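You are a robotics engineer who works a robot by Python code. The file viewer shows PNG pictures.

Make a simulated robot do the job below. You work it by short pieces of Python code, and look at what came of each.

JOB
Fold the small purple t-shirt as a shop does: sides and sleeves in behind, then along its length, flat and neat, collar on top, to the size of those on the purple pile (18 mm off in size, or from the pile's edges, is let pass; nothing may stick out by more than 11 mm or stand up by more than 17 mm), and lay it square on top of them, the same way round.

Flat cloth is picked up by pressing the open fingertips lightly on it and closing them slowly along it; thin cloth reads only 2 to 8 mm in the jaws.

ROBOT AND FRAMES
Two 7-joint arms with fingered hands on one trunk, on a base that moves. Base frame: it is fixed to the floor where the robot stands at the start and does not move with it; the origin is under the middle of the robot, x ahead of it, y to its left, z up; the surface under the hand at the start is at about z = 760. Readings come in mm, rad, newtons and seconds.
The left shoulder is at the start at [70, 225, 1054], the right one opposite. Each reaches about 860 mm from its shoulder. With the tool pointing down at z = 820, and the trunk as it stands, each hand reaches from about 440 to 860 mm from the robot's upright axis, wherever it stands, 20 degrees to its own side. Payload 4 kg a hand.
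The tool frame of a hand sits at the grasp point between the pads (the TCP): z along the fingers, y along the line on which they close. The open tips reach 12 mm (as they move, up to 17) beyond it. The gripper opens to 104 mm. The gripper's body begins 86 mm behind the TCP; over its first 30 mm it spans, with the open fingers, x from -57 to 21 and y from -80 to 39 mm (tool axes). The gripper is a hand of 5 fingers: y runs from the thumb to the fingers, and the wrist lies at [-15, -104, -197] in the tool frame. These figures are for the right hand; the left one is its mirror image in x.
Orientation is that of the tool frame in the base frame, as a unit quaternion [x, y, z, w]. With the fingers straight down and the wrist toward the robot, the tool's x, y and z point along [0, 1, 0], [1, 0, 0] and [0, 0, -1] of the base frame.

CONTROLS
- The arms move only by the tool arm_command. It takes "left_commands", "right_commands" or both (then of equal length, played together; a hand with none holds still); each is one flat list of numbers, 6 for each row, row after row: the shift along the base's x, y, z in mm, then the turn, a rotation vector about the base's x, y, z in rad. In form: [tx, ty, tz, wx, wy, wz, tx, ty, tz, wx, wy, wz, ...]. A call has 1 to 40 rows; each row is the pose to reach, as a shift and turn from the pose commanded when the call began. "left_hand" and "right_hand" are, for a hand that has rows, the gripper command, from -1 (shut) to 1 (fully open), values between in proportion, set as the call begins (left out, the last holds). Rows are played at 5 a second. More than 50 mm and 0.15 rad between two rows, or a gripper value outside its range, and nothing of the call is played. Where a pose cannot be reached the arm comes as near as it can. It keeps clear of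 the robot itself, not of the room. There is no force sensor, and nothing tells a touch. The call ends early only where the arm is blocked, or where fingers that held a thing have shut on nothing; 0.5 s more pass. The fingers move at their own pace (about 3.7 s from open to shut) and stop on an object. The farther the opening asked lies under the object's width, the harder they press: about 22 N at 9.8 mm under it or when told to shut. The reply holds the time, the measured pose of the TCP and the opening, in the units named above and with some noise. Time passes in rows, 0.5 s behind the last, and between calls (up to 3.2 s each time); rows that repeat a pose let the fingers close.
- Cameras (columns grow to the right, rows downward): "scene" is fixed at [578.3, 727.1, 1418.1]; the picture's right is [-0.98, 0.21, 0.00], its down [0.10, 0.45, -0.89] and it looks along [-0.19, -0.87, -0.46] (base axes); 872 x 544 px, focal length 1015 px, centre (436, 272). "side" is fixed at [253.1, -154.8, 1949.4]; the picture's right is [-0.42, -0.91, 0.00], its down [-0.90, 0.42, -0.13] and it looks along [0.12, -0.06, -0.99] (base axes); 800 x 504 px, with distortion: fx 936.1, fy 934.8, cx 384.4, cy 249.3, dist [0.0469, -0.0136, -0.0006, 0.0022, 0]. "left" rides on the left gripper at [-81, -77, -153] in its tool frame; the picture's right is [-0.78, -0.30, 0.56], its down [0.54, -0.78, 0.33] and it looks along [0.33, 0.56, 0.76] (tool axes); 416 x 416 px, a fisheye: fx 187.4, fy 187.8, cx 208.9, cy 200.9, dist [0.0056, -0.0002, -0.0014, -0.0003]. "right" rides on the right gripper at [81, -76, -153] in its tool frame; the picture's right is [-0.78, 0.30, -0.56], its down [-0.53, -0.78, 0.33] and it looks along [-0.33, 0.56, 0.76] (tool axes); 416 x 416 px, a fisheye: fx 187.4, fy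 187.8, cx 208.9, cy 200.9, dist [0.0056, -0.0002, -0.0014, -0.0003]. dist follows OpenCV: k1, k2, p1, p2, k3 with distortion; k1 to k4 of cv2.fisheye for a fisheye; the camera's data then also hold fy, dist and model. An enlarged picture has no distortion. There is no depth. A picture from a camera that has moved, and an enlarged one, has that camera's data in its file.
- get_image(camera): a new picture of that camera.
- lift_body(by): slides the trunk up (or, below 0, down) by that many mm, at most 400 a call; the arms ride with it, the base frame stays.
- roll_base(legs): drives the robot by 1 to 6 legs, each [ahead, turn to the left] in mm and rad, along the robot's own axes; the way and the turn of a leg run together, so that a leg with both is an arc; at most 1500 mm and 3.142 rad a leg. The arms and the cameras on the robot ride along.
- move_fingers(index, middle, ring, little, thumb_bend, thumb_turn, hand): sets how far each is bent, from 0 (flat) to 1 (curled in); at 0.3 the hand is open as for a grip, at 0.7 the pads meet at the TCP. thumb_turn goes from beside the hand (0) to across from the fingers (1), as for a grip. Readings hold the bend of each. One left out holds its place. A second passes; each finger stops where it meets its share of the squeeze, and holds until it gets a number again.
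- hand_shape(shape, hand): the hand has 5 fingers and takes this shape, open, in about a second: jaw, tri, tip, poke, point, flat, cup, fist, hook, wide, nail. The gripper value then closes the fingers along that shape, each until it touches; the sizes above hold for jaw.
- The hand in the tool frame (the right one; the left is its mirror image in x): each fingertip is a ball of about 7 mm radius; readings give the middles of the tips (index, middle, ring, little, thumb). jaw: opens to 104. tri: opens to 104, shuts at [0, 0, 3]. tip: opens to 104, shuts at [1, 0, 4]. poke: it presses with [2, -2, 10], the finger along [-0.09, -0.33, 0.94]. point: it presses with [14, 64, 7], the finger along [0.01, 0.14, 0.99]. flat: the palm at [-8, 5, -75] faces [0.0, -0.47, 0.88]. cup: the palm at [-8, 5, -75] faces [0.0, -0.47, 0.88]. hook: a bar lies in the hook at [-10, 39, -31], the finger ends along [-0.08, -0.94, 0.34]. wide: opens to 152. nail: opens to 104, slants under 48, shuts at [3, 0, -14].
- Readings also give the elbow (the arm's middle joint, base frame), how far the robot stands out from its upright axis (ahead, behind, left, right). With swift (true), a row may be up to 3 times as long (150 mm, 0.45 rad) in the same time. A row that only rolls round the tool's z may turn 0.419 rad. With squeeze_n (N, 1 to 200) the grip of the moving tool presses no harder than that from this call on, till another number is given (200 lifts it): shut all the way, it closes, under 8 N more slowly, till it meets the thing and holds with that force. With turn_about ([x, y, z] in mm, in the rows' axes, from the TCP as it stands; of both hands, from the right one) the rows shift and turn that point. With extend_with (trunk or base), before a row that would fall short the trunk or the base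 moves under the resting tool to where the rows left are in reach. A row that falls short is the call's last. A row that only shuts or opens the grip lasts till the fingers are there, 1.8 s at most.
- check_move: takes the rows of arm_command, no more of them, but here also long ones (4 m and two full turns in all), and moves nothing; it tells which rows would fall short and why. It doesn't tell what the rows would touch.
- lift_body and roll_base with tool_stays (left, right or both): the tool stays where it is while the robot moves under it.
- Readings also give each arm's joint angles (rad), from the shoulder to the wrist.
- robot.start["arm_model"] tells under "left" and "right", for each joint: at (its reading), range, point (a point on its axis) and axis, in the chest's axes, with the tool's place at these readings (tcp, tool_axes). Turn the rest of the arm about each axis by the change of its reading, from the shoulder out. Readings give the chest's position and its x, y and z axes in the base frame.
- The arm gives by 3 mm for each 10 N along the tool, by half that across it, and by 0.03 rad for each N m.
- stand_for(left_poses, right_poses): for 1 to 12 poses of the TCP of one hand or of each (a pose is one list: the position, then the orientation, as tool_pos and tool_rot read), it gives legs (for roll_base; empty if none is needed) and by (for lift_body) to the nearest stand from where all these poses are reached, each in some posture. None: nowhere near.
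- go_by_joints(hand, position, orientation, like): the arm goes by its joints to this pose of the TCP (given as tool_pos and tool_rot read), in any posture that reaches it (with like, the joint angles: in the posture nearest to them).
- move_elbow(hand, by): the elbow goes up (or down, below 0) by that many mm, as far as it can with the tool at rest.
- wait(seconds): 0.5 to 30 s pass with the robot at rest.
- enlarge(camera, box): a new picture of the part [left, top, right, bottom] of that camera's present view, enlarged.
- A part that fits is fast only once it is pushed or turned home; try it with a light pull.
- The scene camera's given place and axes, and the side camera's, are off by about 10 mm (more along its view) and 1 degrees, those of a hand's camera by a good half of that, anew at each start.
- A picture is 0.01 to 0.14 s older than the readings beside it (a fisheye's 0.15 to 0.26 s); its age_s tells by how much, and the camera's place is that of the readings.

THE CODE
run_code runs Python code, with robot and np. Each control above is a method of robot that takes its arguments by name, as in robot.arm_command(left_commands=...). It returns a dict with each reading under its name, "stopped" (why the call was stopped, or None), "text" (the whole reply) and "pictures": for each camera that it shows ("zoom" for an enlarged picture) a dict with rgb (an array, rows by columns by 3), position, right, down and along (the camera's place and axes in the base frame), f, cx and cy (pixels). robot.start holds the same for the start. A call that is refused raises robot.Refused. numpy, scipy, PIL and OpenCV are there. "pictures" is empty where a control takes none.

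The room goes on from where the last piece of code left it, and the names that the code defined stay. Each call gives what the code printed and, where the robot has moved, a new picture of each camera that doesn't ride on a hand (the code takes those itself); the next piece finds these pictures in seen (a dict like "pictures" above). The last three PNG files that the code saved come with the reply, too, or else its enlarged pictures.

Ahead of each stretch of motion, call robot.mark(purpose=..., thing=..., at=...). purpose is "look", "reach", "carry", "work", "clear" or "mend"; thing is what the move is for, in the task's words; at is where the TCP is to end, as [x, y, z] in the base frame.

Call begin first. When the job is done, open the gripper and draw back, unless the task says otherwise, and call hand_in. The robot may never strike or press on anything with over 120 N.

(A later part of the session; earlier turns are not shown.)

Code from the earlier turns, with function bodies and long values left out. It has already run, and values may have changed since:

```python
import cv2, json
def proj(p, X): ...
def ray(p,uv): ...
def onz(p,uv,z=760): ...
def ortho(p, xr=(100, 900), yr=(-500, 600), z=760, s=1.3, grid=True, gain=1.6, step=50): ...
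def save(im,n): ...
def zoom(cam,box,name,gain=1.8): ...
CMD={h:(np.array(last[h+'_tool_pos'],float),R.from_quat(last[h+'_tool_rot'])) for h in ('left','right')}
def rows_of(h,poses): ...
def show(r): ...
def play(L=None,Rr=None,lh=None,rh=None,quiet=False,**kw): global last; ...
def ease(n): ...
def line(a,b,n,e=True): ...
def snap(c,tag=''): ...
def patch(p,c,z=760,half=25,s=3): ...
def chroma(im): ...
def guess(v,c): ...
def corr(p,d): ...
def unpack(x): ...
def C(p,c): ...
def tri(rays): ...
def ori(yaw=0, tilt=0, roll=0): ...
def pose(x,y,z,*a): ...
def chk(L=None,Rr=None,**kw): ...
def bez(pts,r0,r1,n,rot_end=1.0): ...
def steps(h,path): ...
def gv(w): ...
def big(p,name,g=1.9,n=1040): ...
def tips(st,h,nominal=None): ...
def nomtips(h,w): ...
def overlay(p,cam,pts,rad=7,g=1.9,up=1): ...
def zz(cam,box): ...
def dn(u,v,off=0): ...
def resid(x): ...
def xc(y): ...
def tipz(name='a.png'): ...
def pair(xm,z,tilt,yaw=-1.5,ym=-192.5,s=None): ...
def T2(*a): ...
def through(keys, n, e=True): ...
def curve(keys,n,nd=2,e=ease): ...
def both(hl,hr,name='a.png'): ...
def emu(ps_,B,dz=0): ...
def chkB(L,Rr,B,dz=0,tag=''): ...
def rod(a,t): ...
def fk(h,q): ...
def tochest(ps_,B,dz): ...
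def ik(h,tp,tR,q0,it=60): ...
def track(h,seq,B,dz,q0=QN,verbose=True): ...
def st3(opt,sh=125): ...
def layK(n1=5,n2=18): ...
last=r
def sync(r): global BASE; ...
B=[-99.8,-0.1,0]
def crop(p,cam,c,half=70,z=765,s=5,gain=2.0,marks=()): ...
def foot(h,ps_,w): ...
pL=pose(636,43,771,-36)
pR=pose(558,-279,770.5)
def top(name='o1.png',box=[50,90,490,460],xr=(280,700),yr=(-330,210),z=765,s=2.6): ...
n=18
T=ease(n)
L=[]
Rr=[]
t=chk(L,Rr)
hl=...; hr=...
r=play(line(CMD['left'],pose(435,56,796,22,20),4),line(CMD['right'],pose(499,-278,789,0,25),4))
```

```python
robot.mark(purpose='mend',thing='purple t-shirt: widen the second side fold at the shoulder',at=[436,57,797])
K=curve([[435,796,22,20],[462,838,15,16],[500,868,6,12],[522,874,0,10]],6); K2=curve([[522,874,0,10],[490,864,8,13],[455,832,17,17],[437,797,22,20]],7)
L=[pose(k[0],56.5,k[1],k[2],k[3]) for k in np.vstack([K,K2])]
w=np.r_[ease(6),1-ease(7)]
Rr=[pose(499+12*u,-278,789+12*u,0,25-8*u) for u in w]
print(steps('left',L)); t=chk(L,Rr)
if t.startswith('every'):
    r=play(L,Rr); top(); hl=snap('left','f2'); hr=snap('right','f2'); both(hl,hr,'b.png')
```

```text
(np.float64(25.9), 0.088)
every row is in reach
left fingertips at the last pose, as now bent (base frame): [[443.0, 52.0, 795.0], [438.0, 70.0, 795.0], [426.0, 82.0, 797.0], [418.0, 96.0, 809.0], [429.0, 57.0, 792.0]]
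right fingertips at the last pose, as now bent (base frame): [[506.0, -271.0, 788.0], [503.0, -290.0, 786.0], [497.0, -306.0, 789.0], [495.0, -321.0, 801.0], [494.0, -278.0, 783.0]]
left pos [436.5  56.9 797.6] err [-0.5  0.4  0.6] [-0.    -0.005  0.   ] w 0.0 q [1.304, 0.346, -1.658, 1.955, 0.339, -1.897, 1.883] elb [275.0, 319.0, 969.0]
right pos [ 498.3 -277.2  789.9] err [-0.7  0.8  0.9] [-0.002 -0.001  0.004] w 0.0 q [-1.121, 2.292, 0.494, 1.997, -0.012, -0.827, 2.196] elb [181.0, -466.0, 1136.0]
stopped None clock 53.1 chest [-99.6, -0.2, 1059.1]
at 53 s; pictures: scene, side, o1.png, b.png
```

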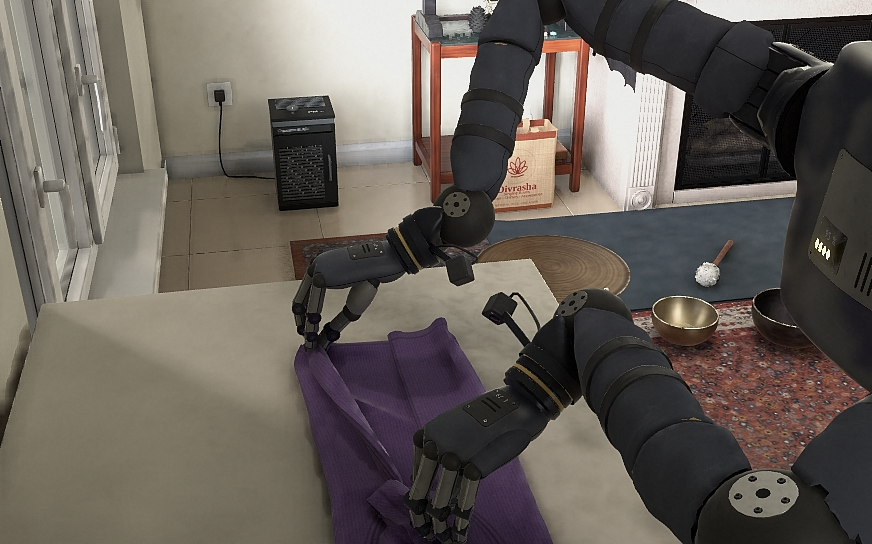

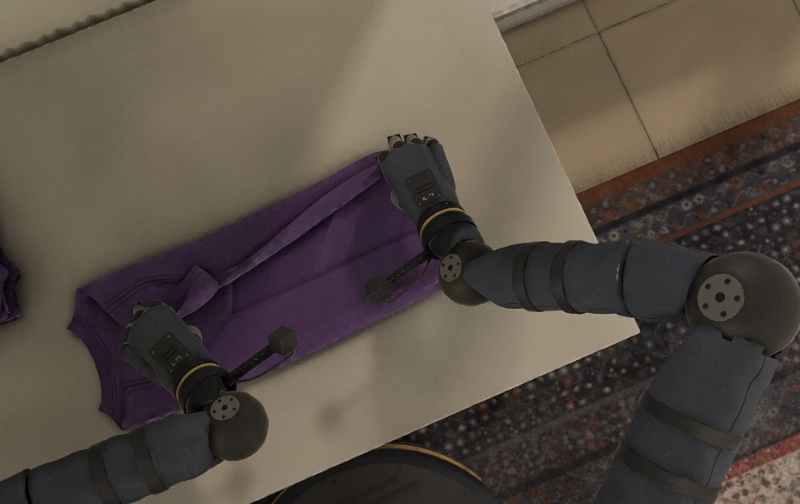

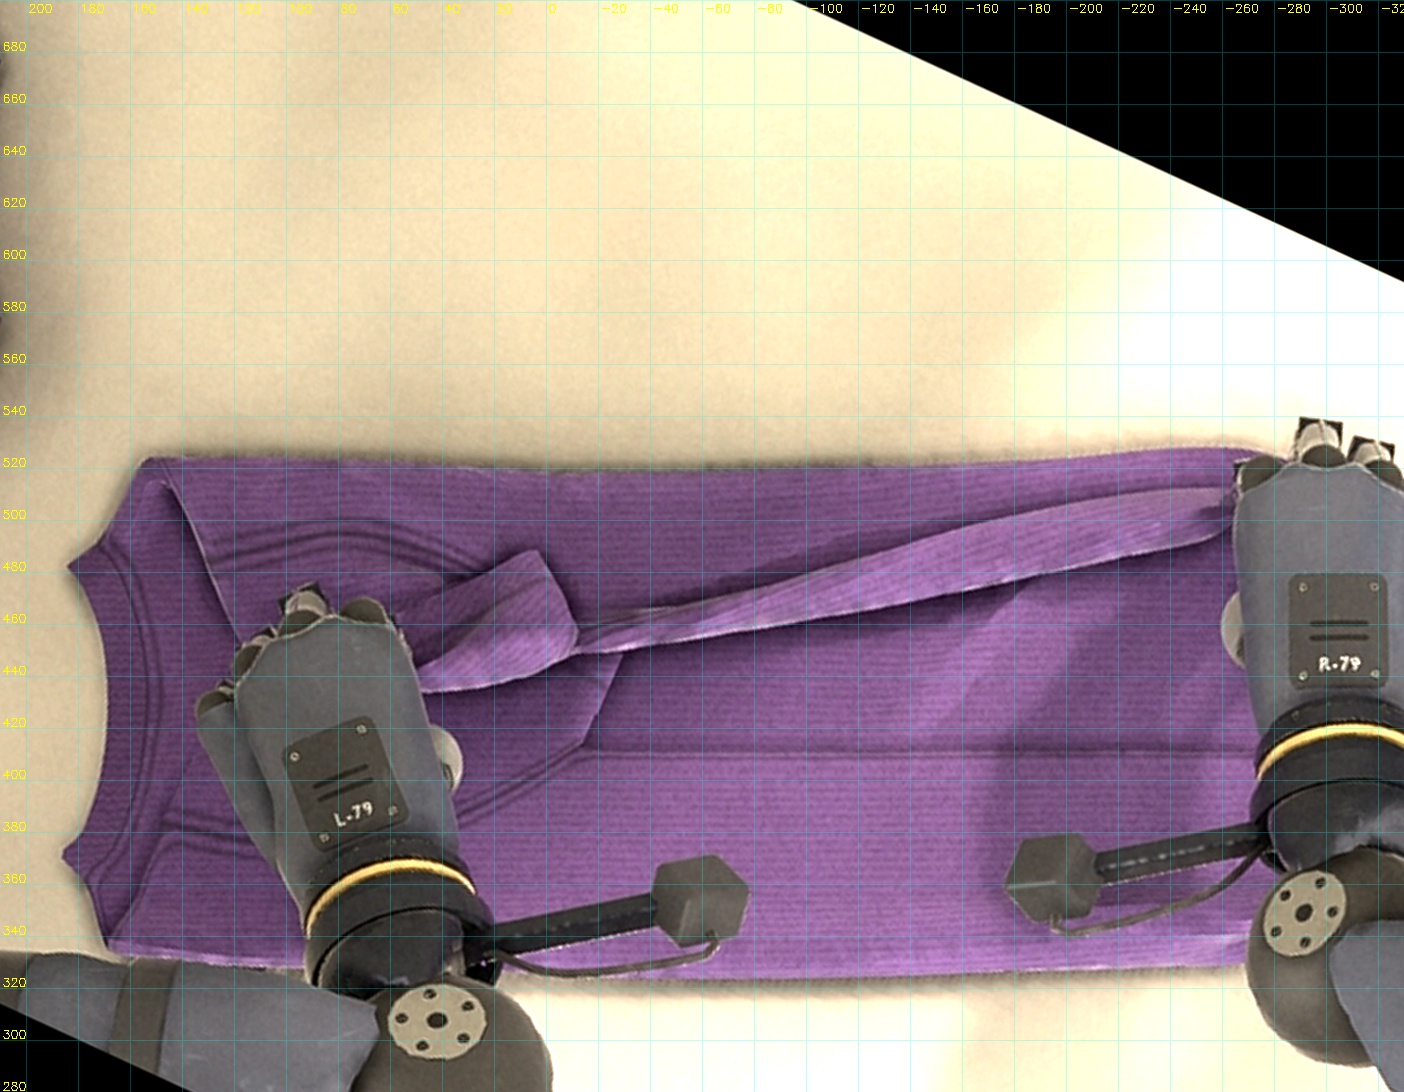

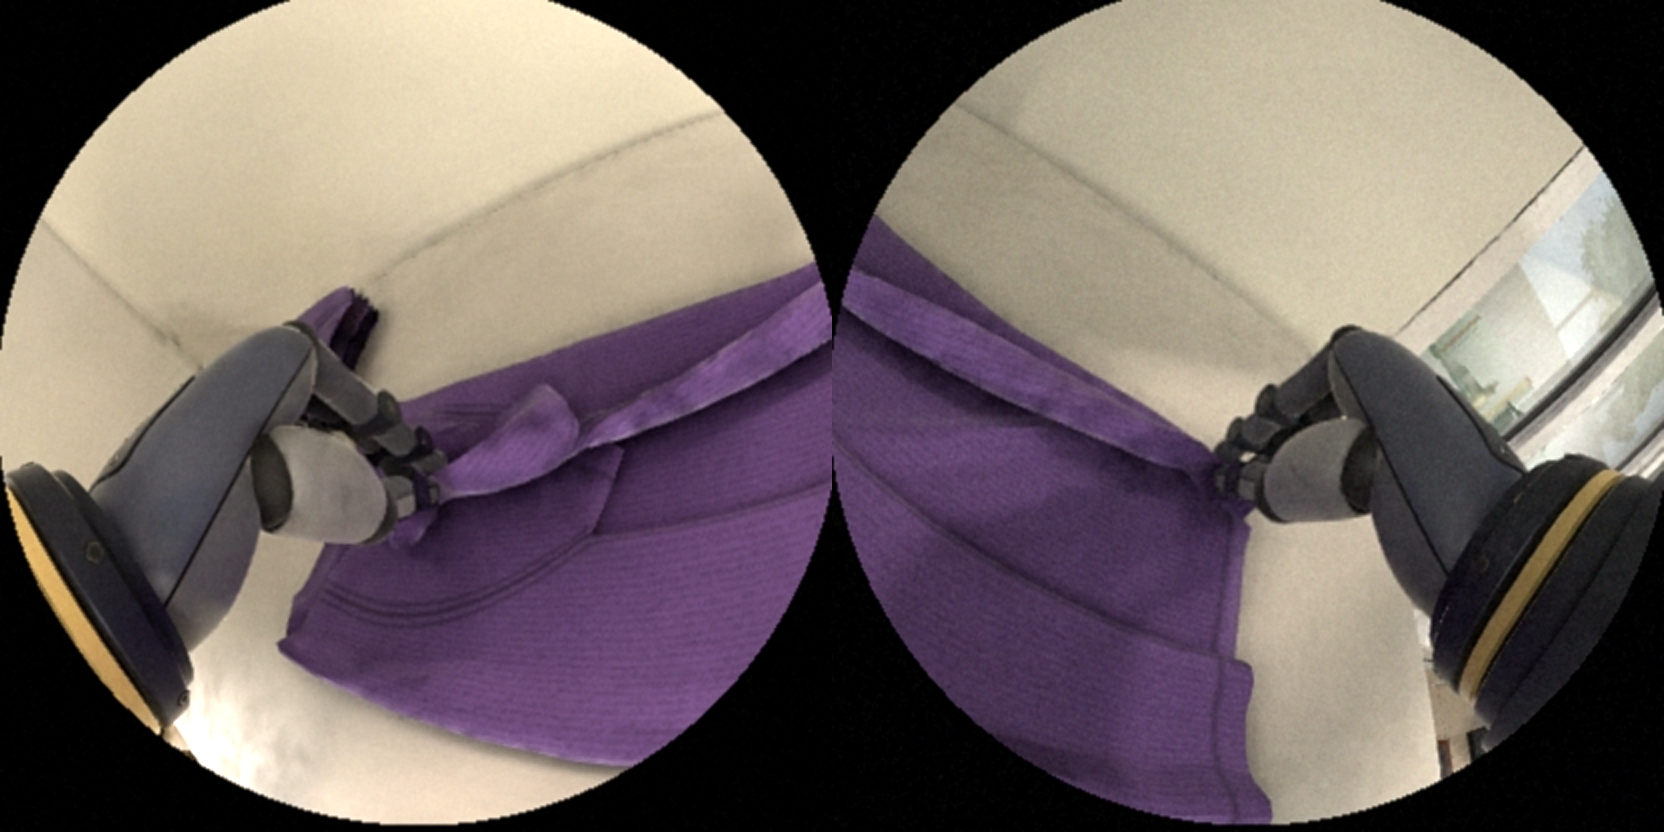

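```python
def by_tip(h,tip,o,w,which='f'):
    t=nomtips(h,w); pt=(t[0]+t[1])/2 if which=='f' else t[4]
    return (np.array(tip,float)-o.apply(pt),o)
L=[];Rr=[]
for i in range(1,15):
    w=min(60,5.6*i); u=np.clip((i-2)/12,0,1); v=min(1,i/6)
    L.append(by_tip('left',[441-80*u,61-26*u,795-8*v],ori(22-10*u,20-28*v),w-5*(1-v)))
    Rr.append(by_tip('right',[505-62*u,-281+6*u,787-4*v-3*u],ori(0,25-33*v),w-5*(1-v)))
for dz,dx in((8,-4),(30,-4),(60,0)):
    L.append((L[13][0]+[dx,0,dz],L[13][1])); Rr.append((Rr[13][0]+[dx,0,dz],Rr[13][1]))
print(steps('left',L),steps('right',Rr)); print(np.round([p for p,_ in L[:4]]),np.round([p for p,_ in Rr[:4]])); t=chk(L,Rr)
if t.startswith('every'):
    robot.mark(purpose='clear',thing='purple t-shirt, second side fold: let go and stroke the edge flat',at=[float(v) for v in L[-1][0]])
    r=play(L,Rr,lh=gv(60),rh=gv(60)); top(); hl=snap('left','rel2'); hr=snap('right','rel2'); both(hl,hr,'b.png')
    c=zz('scene',[220,290,600,544]); save(np.clip(c['rgb']*2.0,0,255).astype(np.uint8),'z1.png')
```

```text
(np.float64(30.3), 0.083) (np.float64(30.3), 0.096)
[[434.  55. 795.]
 [431.  54. 794.]
 [421.  51. 793.]
 [412.  48. 793.]] [[ 496. -278.  787.]
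 [ 493. -278.  787.]
 [ 485. -278.  786.]
 [ 477. -278.  787.]]
every row is in reach
left fingertips at the last pose, as now bent (base frame): [[329.0, 19.0, 852.0], [327.0, 37.0, 852.0], [319.0, 52.0, 856.0], [320.0, 68.0, 868.0], [317.0, 26.0, 854.0]]
right fingertips at the last pose, as now bent (base frame): [[411.0, -265.0, 844.0], [408.0, -284.0, 844.0], [405.0, -300.0, 850.0], [409.0, -315.0, 861.0], [399.0, -272.0, 847.0]]
left pos [325.  25. 857.] err [-0.9  0.   0.9] [ 0.002 -0.001  0.002] w 60.5 q [1.618, 0.391, -1.59, 2.14, 1.133, -1.735, 1.925] elb [282.0, 333.0, 1068.0]
right pos [ 405.5 -272.9  849.5] err [-1.1 -0.4  0.4] [ 0.001  0.001 -0.   ] w 59.3 q [-0.705, 2.3, 0.449, 2.058, 1.367, -0.716, 1.171] elb [131.0, -465.0, 1215.0]
stopped None clock 57.0 chest [-99.9, -0.6, 1059.3]
at 57 s; pictures: scene, side, o1.png, b.png, z1.png
```

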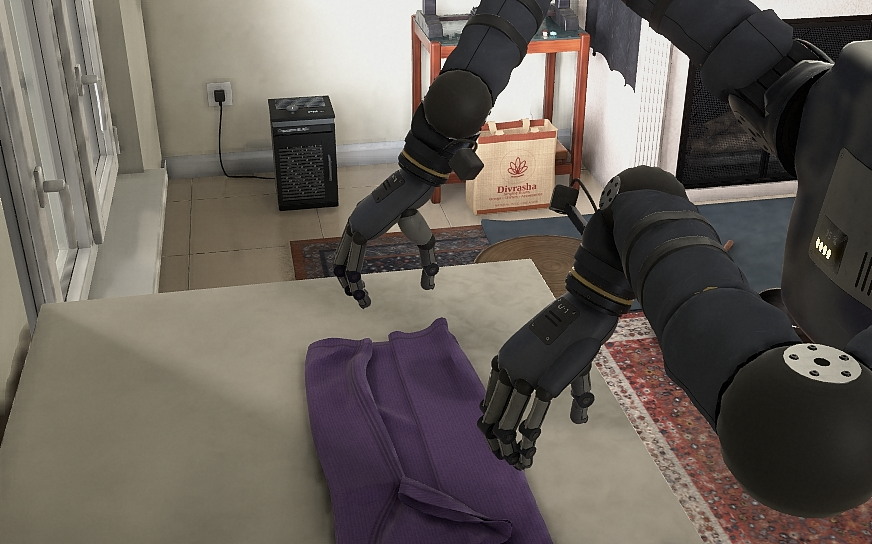

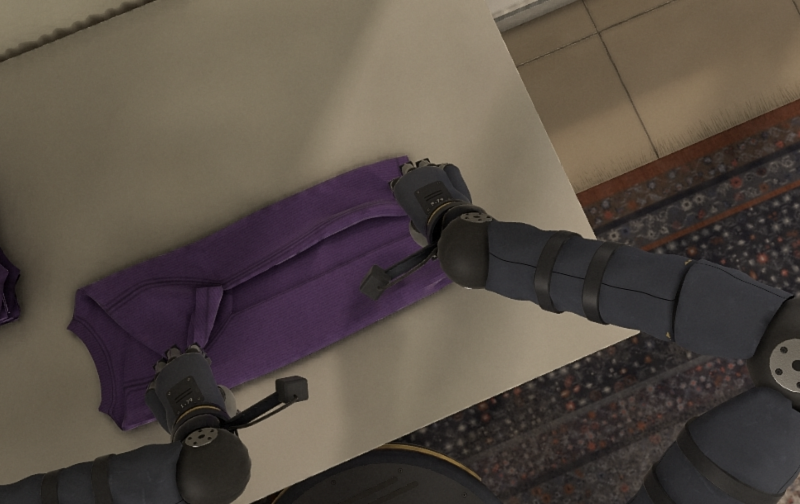

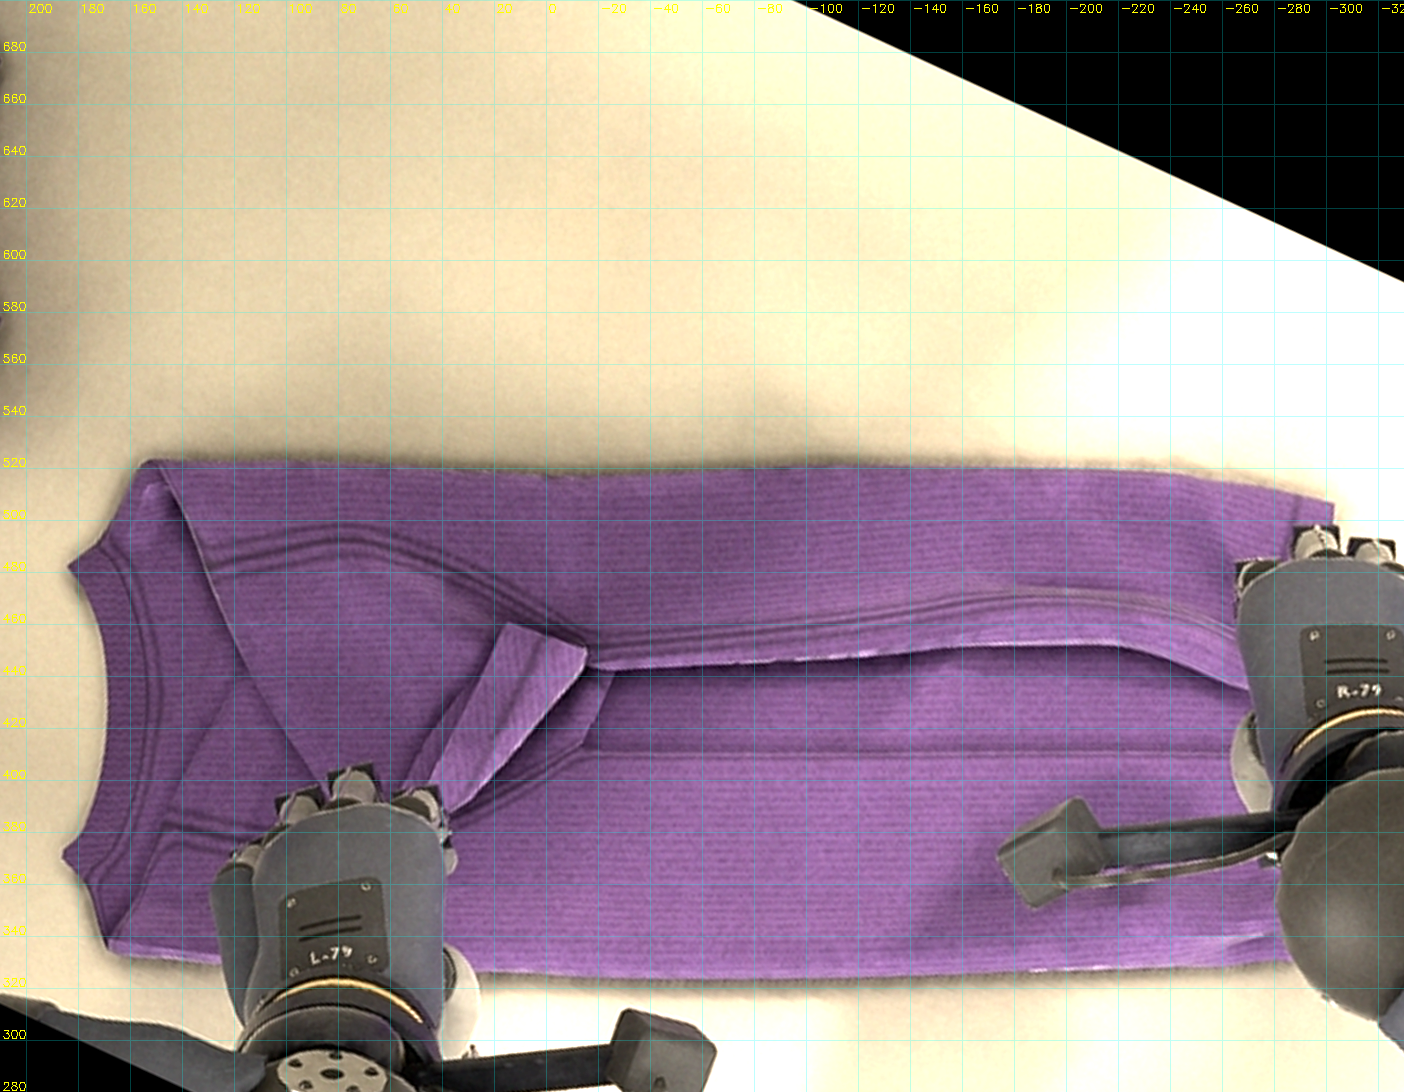

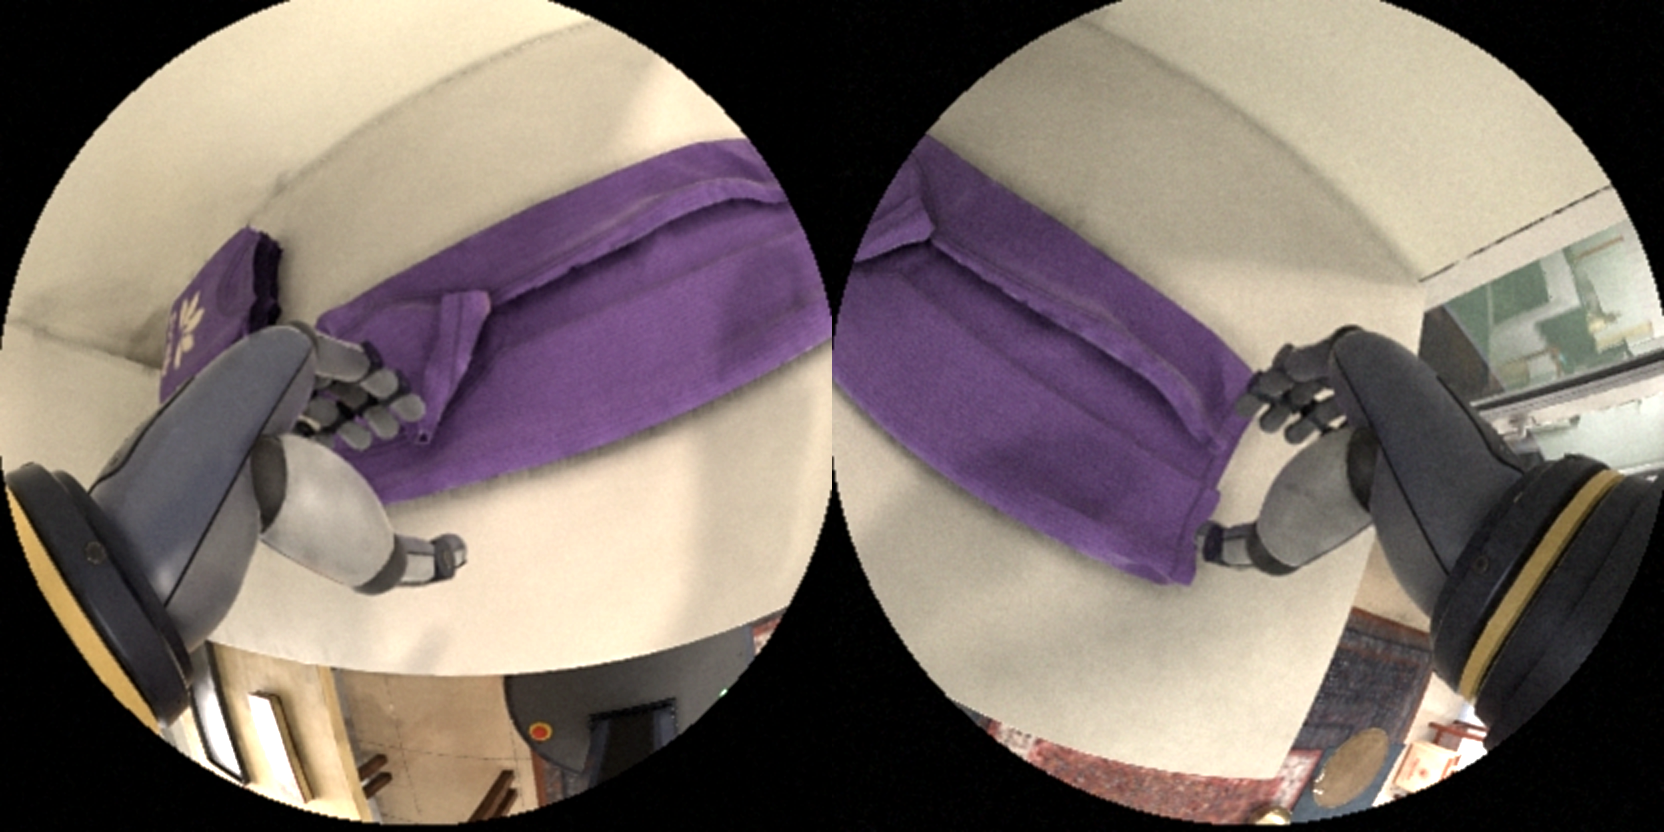

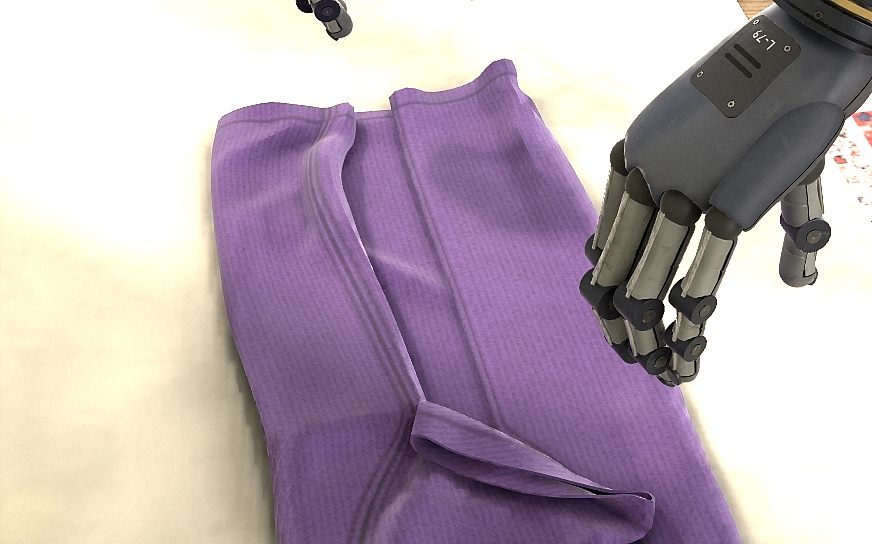

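```python
a=zz('left',[170,100,330,260]); b=zz('right',[90,150,240,300])
up=lambda p,g: np.clip(cv2.resize(p['rgb'],None,fx=2,fy=2,interpolation=cv2.INTER_CUBIC)*g,0,255).astype(np.uint8)
save(np.hstack([up(a,2.2),up(b,1.8)]),'a.png')
c1=zz('scene',[370,450,530,544]); c2=zz('scene',[295,305,475,417])
save(np.vstack([np.clip(c1['rgb']*2.4,0,255).astype(np.uint8),np.clip(c2['rgb']*2.0,0,255).astype(np.uint8)]),'z1.png')
sz=zz('side',[130,250,290,351]); save(np.clip(sz['rgb']*2.6,0,255).astype(np.uint8),'z2.png')
```

```text
at 57 s; pictures: a.png, z1.png, z2.png
```

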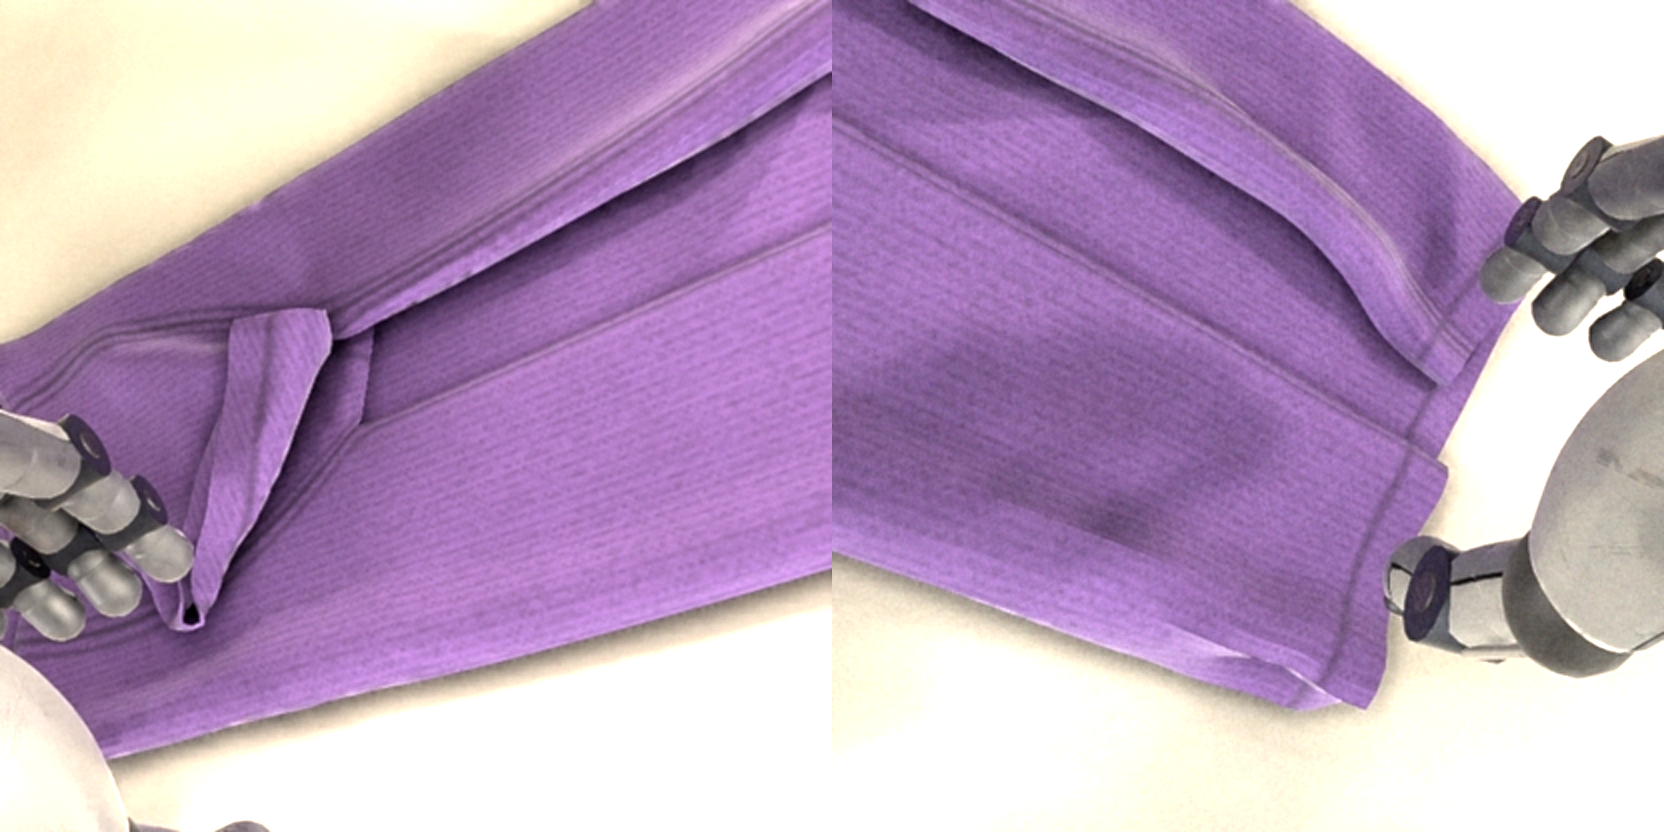

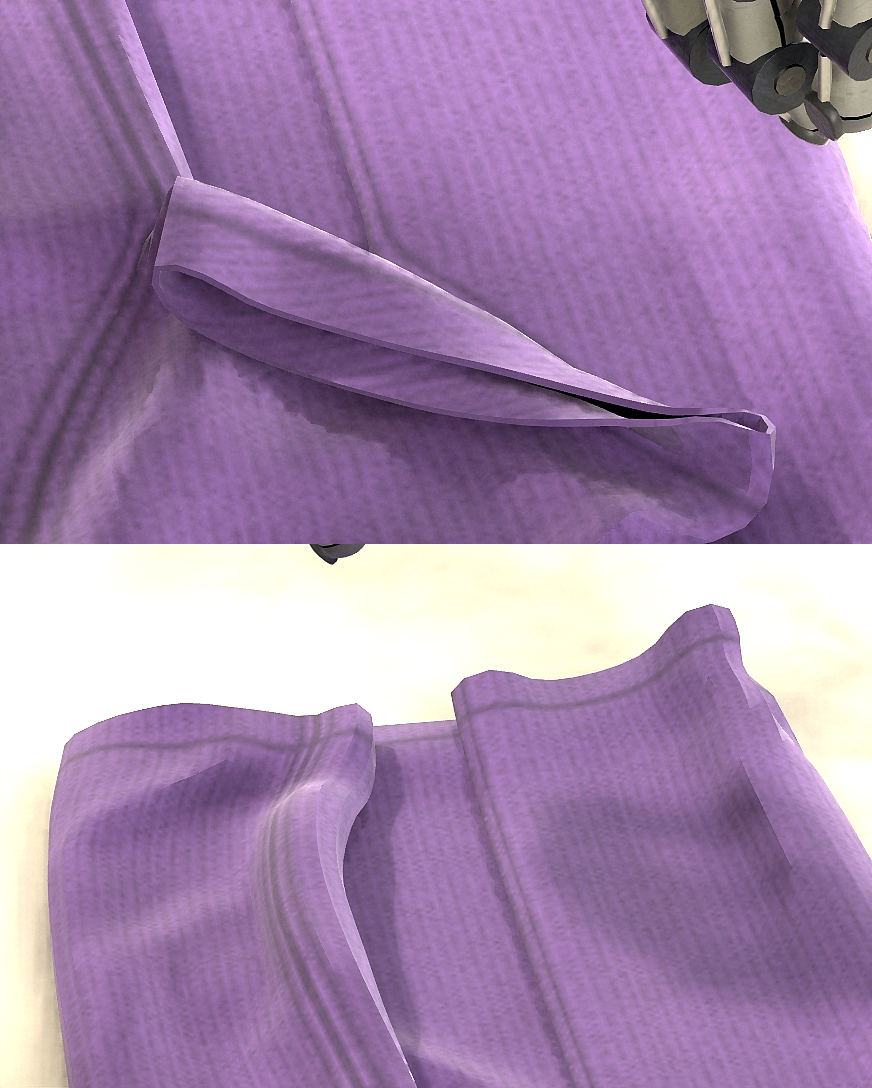

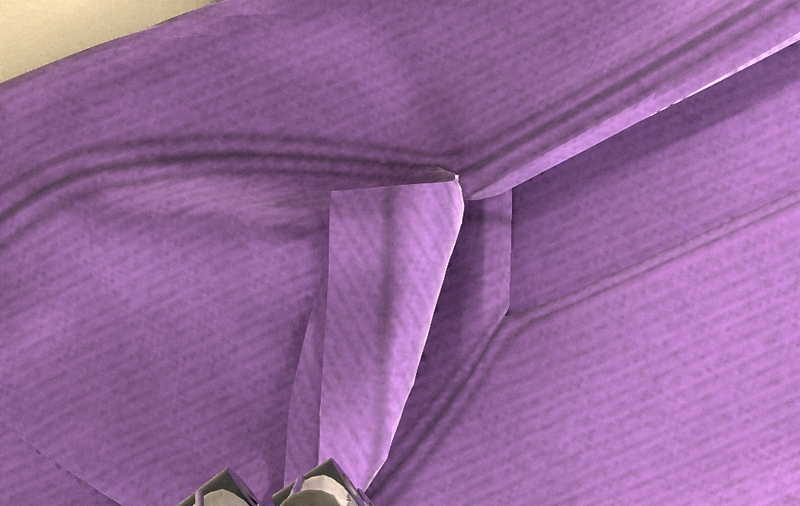

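```python
print('corner',T2((c1,'scene',(157,266)),(sz,'side',(332,191)),(a,'left',(232/2,318/2))))
print('foldend',T2((c1,'scene',(179,177)),(sz,'side',(457,176)),(a,'left',(327/2,310/2))))
print('cufffold',T2((c1,'scene',(770,425)),(a,'left',(195/2,622/2))))
print('pit1',T2((c1,'scene',(372,250)),(sz,'side',(509,313)),(a,'left',(361/2,422/2))))
print('flap1 hem corner',T2((c2,'scene',(453,692-544)),(b,'right',((1446-832)/2,466/2))))
print('flap2 hem corner',T2((c2,'scene',(368,708-544)),(b,'right',((1447-832)/2,386/2))))
print('near hem bump',T2((c2,'scene',(728,608-544)),(b,'right',((1369-832)/2,707/2))))
s1=snap('side'); print('far hem',T2((c2,'scene',(67,742-544)),(s1,'side',(407,156))))
save(np.hstack([crop(a,'left',(420,-20),half=100,z=778,s=4),crop(b,'right',(420,-230),half=100,z=775,s=4,gain=1.7)]),'a.png')
```

```text
corner (array([456.16379811,  10.67596686, 794.81077186]), [0.8, 0.6, 1.2])
foldend (array([446.79912634, -19.09481472, 787.72654802]), [0.7, 0.7, 0.9])
cufffold (array([361.64635524,  57.21063483, 781.14731939]), [0.6, 0.6])
pit1 (array([412.75950552, -14.83908924, 768.47620721]), [0.4, 0.4, 0.7])
flap1 hem corner (array([ 408.37840164, -304.17343741,  768.45731424]), [0.4, 0.4])
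flap2 hem corner (array([ 430.98576622, -291.07750616,  774.25032355]), [0.6, 0.6])
near hem bump (array([ 337.21928369, -305.81324853,  782.48608451]), [0.1, 0.1])
far hem (array([ 504.7156348 , -302.68746436,  767.75915466]), [0.0, 0.0])
at 57 s; pictures: a.png
```

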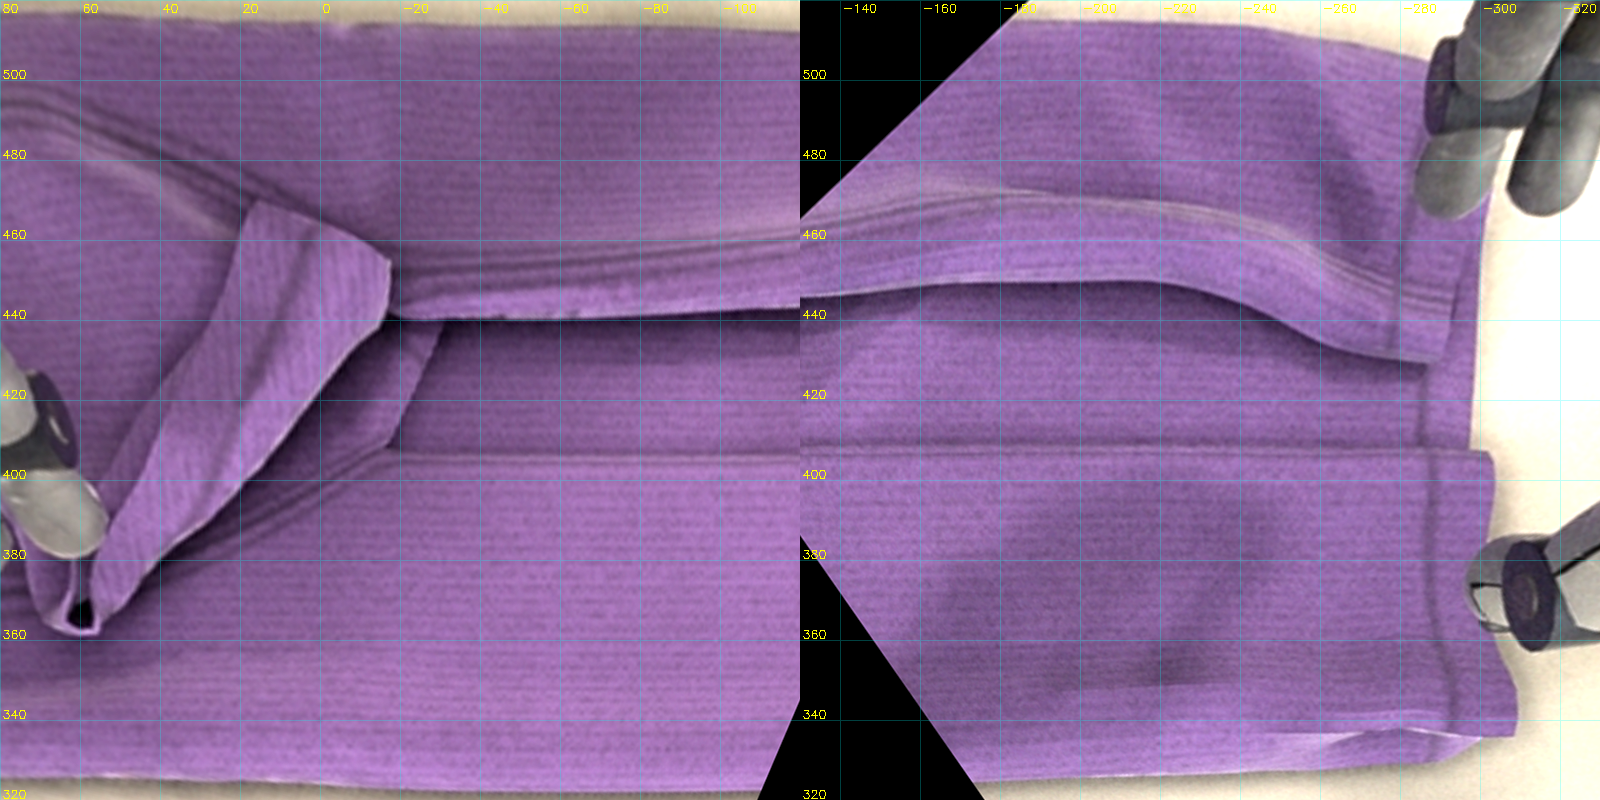

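```python
K1=curve([[326,25,857,12,-8],[390,62,852,-12,-3],[445,62,820,-36,0],[455,47,790,-42,0],[448,40,787,-42,0]],9,nd=3)
K2=curve([[448,40,787,-42,0],[418,7,786,-42,0],[390,-25,785,-42,0]],7,nd=3)
LA=[pose(*k) for k in np.vstack([K1,K2])]
K3=curve([[390,-25,785,-42,0],[392,-30,805,-46,0],[430,-30,806,-60,0],[450,-45,785,-68,0],[453,-120,783,-72,0],[457,-205,783,-74,0],[440,-240,815,-80,-3],[380,-280,830,-88,-8],[358,-288,803,-90,-9]],22,nd=3)
LB=[pose(*k) for k in K3]
print(steps('left',LA+LB)); chk(LA+LB)
def st3(xl=358,xr=470):
    L=[pose(xl,-288,775,-90,-9),pose(xl,-65,960,-90,5),pose(xl,150,800,-90,25),pose(xl,190,800,-90,0)]
    Rr=[pose(xr,-340,860,90,9),pose(xr,-288,775,90,9),pose(xr,-65,960,90,-5),pose(xr,150,800,90,-25),pose(xr,190,800,90,0)]
    return L,Rr
a_,b_=st3(); oL=track('left',a_,B,0); oR=track('right',b_,B,0)
qa=np.array(last['right_joint angles']); qb=oR[0][0]
for t in np.linspace(0,1,7):
    p,Rm,pts,_=fk('right',qa*(1-t)+qb*t); print(np.round(p+[-99.8,0,1064]),np.round(Rm[:,2],2),np.round(pts[3]+[-99.8,0,1059]))
```

```text
(np.float64(27.8), 0.191)
left hand would fall short: row 35, 36, 37, 38 (row 35: the arm would meet the robot's body; short by 9.0 mm and 0.017 rad; no clear posture reaches the last pose from here; it does with the base 100.0 mm ahead and 0.0 to the left; it does with the tool turned by [-0.192, -0.175, -0.035] rad about the base axes; with extend_with the robot looks for a place from which the rows are in reach)
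left fingertips at the last pose, as now bent (base frame): [[351.0, -323.0, 794.0], [368.0, -323.0, 794.0], [385.0, -324.0, 798.0], [400.0, -329.0, 810.0], [357.0, -249.0, 806.0]]
l [ 358. -288.  775.] err 16.7 margin 0.0 j 2 [ 1.37 -0.4  -1.54  0.83  1.53 -1.07 -0.36] elb [360.  78. -63.] wr [ 480. -208.  -79.]
l [358. -65. 960.] err 0.0 margin 0.78 j 4 [ 1.52  0.4  -1.24  1.73  1.76 -1.17 -0.26] elb [381. 337. -13.] wr [473.  56.  84.]
l [358. 150. 800.] err 0.0 margin 0.73 j 4 [ 0.69  0.96 -0.78  1.78  2.08 -1.1  -1.17] elb [ 207.  488. -151.] wr [ 473.  328. -129.]
l [358. 190. 800.] err 0.0 margin 0.65 j 4 [ 0.99  1.   -1.02  1.87  1.77 -1.26 -0.85] elb [ 237.  494. -101.] wr [473. 295. -67.]
r [ 470. -340.  860.] err 0.0 margin 0.43 j 6 [ 1.31  0.94 -1.16  1.06  2.14 -1.58 -1.44] elb [ 275. -480.  -51.] wr [ 585. -474.  -25.]
r [ 470. -288.  775.] err 0.0 margin 0.58 j 6 [ 1.09  0.86 -1.06  1.13  2.03 -1.42 -1.44] elb [ 277. -464. -101.] wr [ 585. -422. -110.]
r [470. -65. 960.] err 0.0 margin 0.58 j 6 [ 1.63  0.48 -1.32  1.32  1.92 -1.42 -0.71] elb [ 371. -360.   17.] wr [ 585. -152.  102.]
r [470. 150. 800.] err 0.0 margin 0.02 j 2 [ 1.49 -0.38 -1.53  0.47  1.61 -1.38 -0.73] elb [367. -83. -28.] wr [585. 139. -41.]
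r [470. 190. 800.] err 0.0 margin 0.25 j 2 [ 1.38 -0.16 -1.4   0.81  1.71 -1.07 -0.73] elb [ 387. -154.  -64.] wr [585.  86. -66.]
[ 405. -273.  850.] [-0.14  0.   -0.99] [ 130. -465. 1215.]
[ 405. -438.  897.] [-0.13 -0.1  -0.99] [  47. -512. 1198.]
[ 362. -532.  888.] [-0.21 -0.05 -0.98] [  -7. -543. 1141.]
[ 341. -546.  843.] [-0.26  0.06 -0.96] [ -15. -555. 1068.]
[ 363. -499.  806.] [-0.26  0.13 -0.96] [  25. -547. 1007.]
[ 414. -422.  810.] [-0.17  0.14 -0.97] [  97. -522.  983.]
[ 470. -340.  860.] [ 0.    0.16 -0.99] [ 175. -480. 1008.]
at 57 s; pictures: scene, side
```

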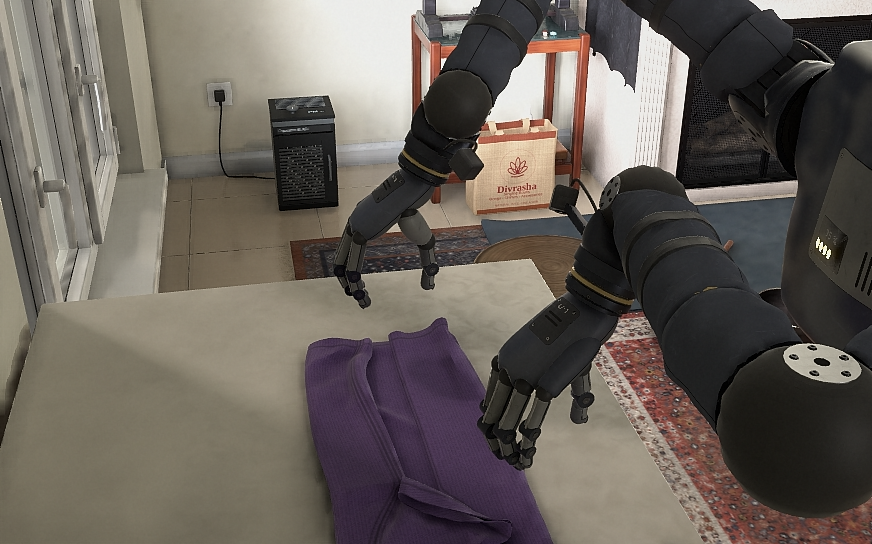

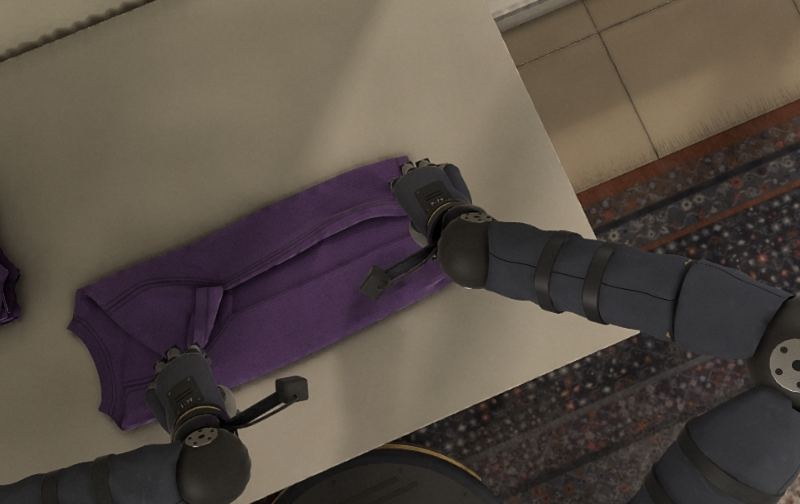

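```python
def score(L,Rr,B,dz=0):
    oL=track('left',L,B,dz,verbose=False); oR=track('right',Rr,B,dz,verbose=False)
    f=lambda o:(round(max(e for _,e,_,_ in o),1),round(min(m for _,_,m,_ in o),2),round(min(q[1] for q,_,_,_ in o),2),round(min(q[3] for q,_,_,_ in o),2))
    return f(oL),f(oR)
for bx in (0,20,40):
    for dz in (0,-60): print('st3',bx,dz,score(*st3(),[bx,0,0],dz))
def st4(opt,tl=20):
    (xl,xr)=((350,487) if opt=='X' else (487,350))
    L=[pose(xl,-50,778,-90,-9),pose(xl+195,205,1080,-90,5),pose(xl+195,330,960,-90,12),pose(xl+195,445,845,-90,tl),pose(xl+195,480,860,-90,0)]
    Rr=[pose(xr,-50,778,90,9),pose(xr+195,205,1080,90,-5),pose(xr+195,330,960,90,-12),pose(xr+195,445,845,90,-tl),pose(xr+195,480,860,90,0)]
    return L,Rr
res=[]
for o in 'XY':
  for bx in (20,70):
    for by in (50,130,210):
      for th in (0,15,30):
        s=score(*st4(o),[bx,by,np.radians(th)]); res.append((o,bx,by,th,s))
        if s[0][0]<25 and s[1][0]<25: print(o,bx,by,th,s)
```

```text
st3 0 0 ((np.float64(0.0), np.float64(0.06), np.float64(-0.34), np.float64(1.27)), (np.float64(0.0), np.float64(0.26), np.float64(-0.14), np.float64(1.19)))
st3 0 -60 ((np.float64(0.0), np.float64(0.06), np.float64(-0.34), np.float64(1.29)), (np.float64(0.0), np.float64(0.26), np.float64(-0.14), np.float64(1.19)))
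st3 20 0 ((np.float64(0.0), np.float64(0.06), np.float64(-0.34), np.float64(1.33)), (np.float64(0.0), np.float64(0.27), np.float64(-0.13), np.float64(1.28)))
st3 20 -60 ((np.float64(0.0), np.float64(0.06), np.float64(-0.35), np.float64(1.35)), (np.float64(0.0), np.float64(0.28), np.float64(-0.13), np.float64(1.28)))
st3 40 0 ((np.float64(0.0), np.float64(0.05), np.float64(-0.35), np.float64(1.38)), (np.float64(0.0), np.float64(0.29), np.float64(-0.11), np.float64(1.36)))
st3 40 -60 ((np.float64(0.0), np.float64(0.05), np.float64(-0.35), np.float64(1.41)), (np.float64(0.0), np.float64(0.29), np.float64(-0.11), np.float64(1.36)))
Y 70 210 0 ((np.float64(0.0), np.float64(0.13), np.float64(-0.27), np.float64(0.8)), (np.float64(0.0), np.float64(0.01), np.float64(-0.39), np.float64(0.84)))
at 57 s; pictures: none, as the robot has not moved
```

```python
for o in 'XY':
  for bx,by,th in [(70,60,30),(70,60,45),(70,120,20),(70,120,35),(70,120,50),(70,180,10),(70,180,25),(70,180,40),(70,250,0),(70,250,15),(70,250,30),(70,320,0),(70,320,15),(20,180,25),(20,250,15)]:
    a_,b_=st4(o); s=score(a_[1:],b_[1:],[bx,by,np.radians(th)])
    print(o,bx,by,th,[[float(v) for v in u] for u in s])
a_,b_=st3()
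for Bx in ([20,0,0],[20,0,-0.1],[40,0,-0.15]):
    for tl in (-9,0):
        aa=[pose(450,-45,785,-68),pose(455,-205,783,-74),pose(358,-288,803,-90,tl),pose(358,-288,775,-90,tl)]+a_[1:]
        t=robot.check_move(left_commands=rows_of('left',emu(aa,Bx)))['text']; print(Bx,tl,t.split('\n')[0][:200])
    print(score(a_,b_,Bx))
```

```text
X 70 60 30 [[0.0, 0.18, 0.02, 0.45], [57.5, 0.24, -0.16, 0.33]]
X 70 60 45 [[60.8, 0.0, -0.4, 0.33], [0.0, 0.46, 0.23, 0.58]]
X 70 120 20 [[0.0, 0.42, 0.18, 1.1], [55.3, 0.14, -0.26, 0.33]]
X 70 120 35 [[0.0, 0.19, -0.21, 0.58], [0.0, 0.47, 0.13, 0.62]]
X 70 120 50 [[111.4, 0.0, -0.4, 0.3], [0.0, 0.34, 0.66, 1.13]]
X 70 180 10 [[0.0, 0.55, 0.29, 1.41], [109.8, 0.12, -0.28, 0.33]]
X 70 180 25 [[0.0, 0.33, -0.07, 1.09], [0.0, 0.42, 0.02, 0.62]]
X 70 180 40 [[54.9, 0.0, -0.4, 0.61], [0.0, 0.38, 0.55, 1.14]]
X 70 250 0 [[0.0, 0.63, 0.36, 1.52], [182.0, 0.0, -0.4, 0.05]]
X 70 250 15 [[0.0, 0.41, 0.01, 1.22], [0.0, 0.35, -0.05, 0.65]]
X 70 250 30 [[0.0, 0.05, -0.35, 0.84], [0.0, 0.38, 0.46, 1.16]]
X 70 320 0 [[0.0, 0.58, 0.18, 1.39], [45.1, 0.0, -0.4, 0.15]]
X 70 320 15 [[0.0, 0.24, -0.16, 1.06], [0.0, 0.37, 0.21, 1.0]]
X 20 180 25 [[0.0, 0.17, -0.23, 0.7], [26.1, 0.3, -0.07, 0.33]]
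X 20 250 15 [[0.0, 0.3, -0.1, 0.91], [25.9, 0.22, -0.16, 0.26]]
Y 70 60 30 [[122.3, 0.12, -0.28, 0.33], [0.0, 0.3, -0.1, 0.81]]
Y 70 60 45 [[268.2, 0.11, -0.29, 0.33], [0.0, 0.49, 0.36, 1.25]]
Y 70 120 20 [[55.2, 0.17, -0.23, 0.33], [0.0, 0.24, -0.16, 0.9]]
Y 70 120 35 [[189.2, 0.11, -0.29, 0.33], [0.0, 0.51, 0.27, 1.3]]
Y 70 120 50 [[409.6, 0.0, -0.4, 0.03], [0.0, 0.36, 0.69, 1.61]]
Y 70 180 10 [[0.0, 0.23, -0.17, 0.31], [0.0, 0.18, -0.22, 0.96]]
Y 70 180 25 [[117.5, 0.0, -0.33, 0.03], [0.0, 0.52, 0.19, 1.34]]
Y 70 180 40 [[321.8, 0.0, -0.4, 0.09], [0.0, 0.4, 0.6, 1.65]]
Y 70 250 0 [[0.0, 0.48, 0.08, 0.72], [0.0, 0.17, -0.24, 1.06]]
Y 70 250 15 [[589.0, 0.0, -0.4, 0.03], [0.0, 0.5, 0.15, 1.4]]
Y 70 250 30 [[289.1, 0.0, -0.4, 0.04], [0.0, 0.4, 0.54, 1.7]]
Y 70 320 0 [[0.0, 0.24, -0.16, 0.43], [0.0, 0.4, -0.01, 1.33]]
Y 70 320 15 [[576.9, 0.0, -0.4, 0.03], [0.0, 0.43, 0.37, 1.63]]
Y 20 180 25 [[159.7, 0.0, -0.4, 0.03], [0.0, 0.5, 0.17, 1.15]]
Y 20 250 15 [[100.8, 0.0, -0.4, 0.03], [0.0, 0.48, 0.12, 1.2]]
[20, 0, 0] -9 every row is in reach
[20, 0, 0] 0 every row is in reach
((np.float64(0.0), np.float64(0.06), np.float64(-0.34), np.float64(1.33)), (np.float64(0.0), np.float64(0.27), np.float64(-0.13), np.float64(1.28)))
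[20, 0, -0.1] -9 every row is in reach
[20, 0, -0.1] 0 every row is in reach
((np.float64(0.0), np.float64(0.15), np.float64(-0.23), np.float64(1.43)), (np.float64(0.0), np.float64(0.13), np.float64(-0.27), np.float64(1.15)))
[40, 0, -0.15] -9 every row is in reach
[40, 0, -0.15] 0 every row is in reach
((np.float64(0.0), np.float64(0.05), np.float64(-0.18), np.float64(1.52)), (np.float64(0.0), np.float64(0.09), np.float64(-0.31), np.float64(1.18)))
at 57 s; pictures: scene, side
```

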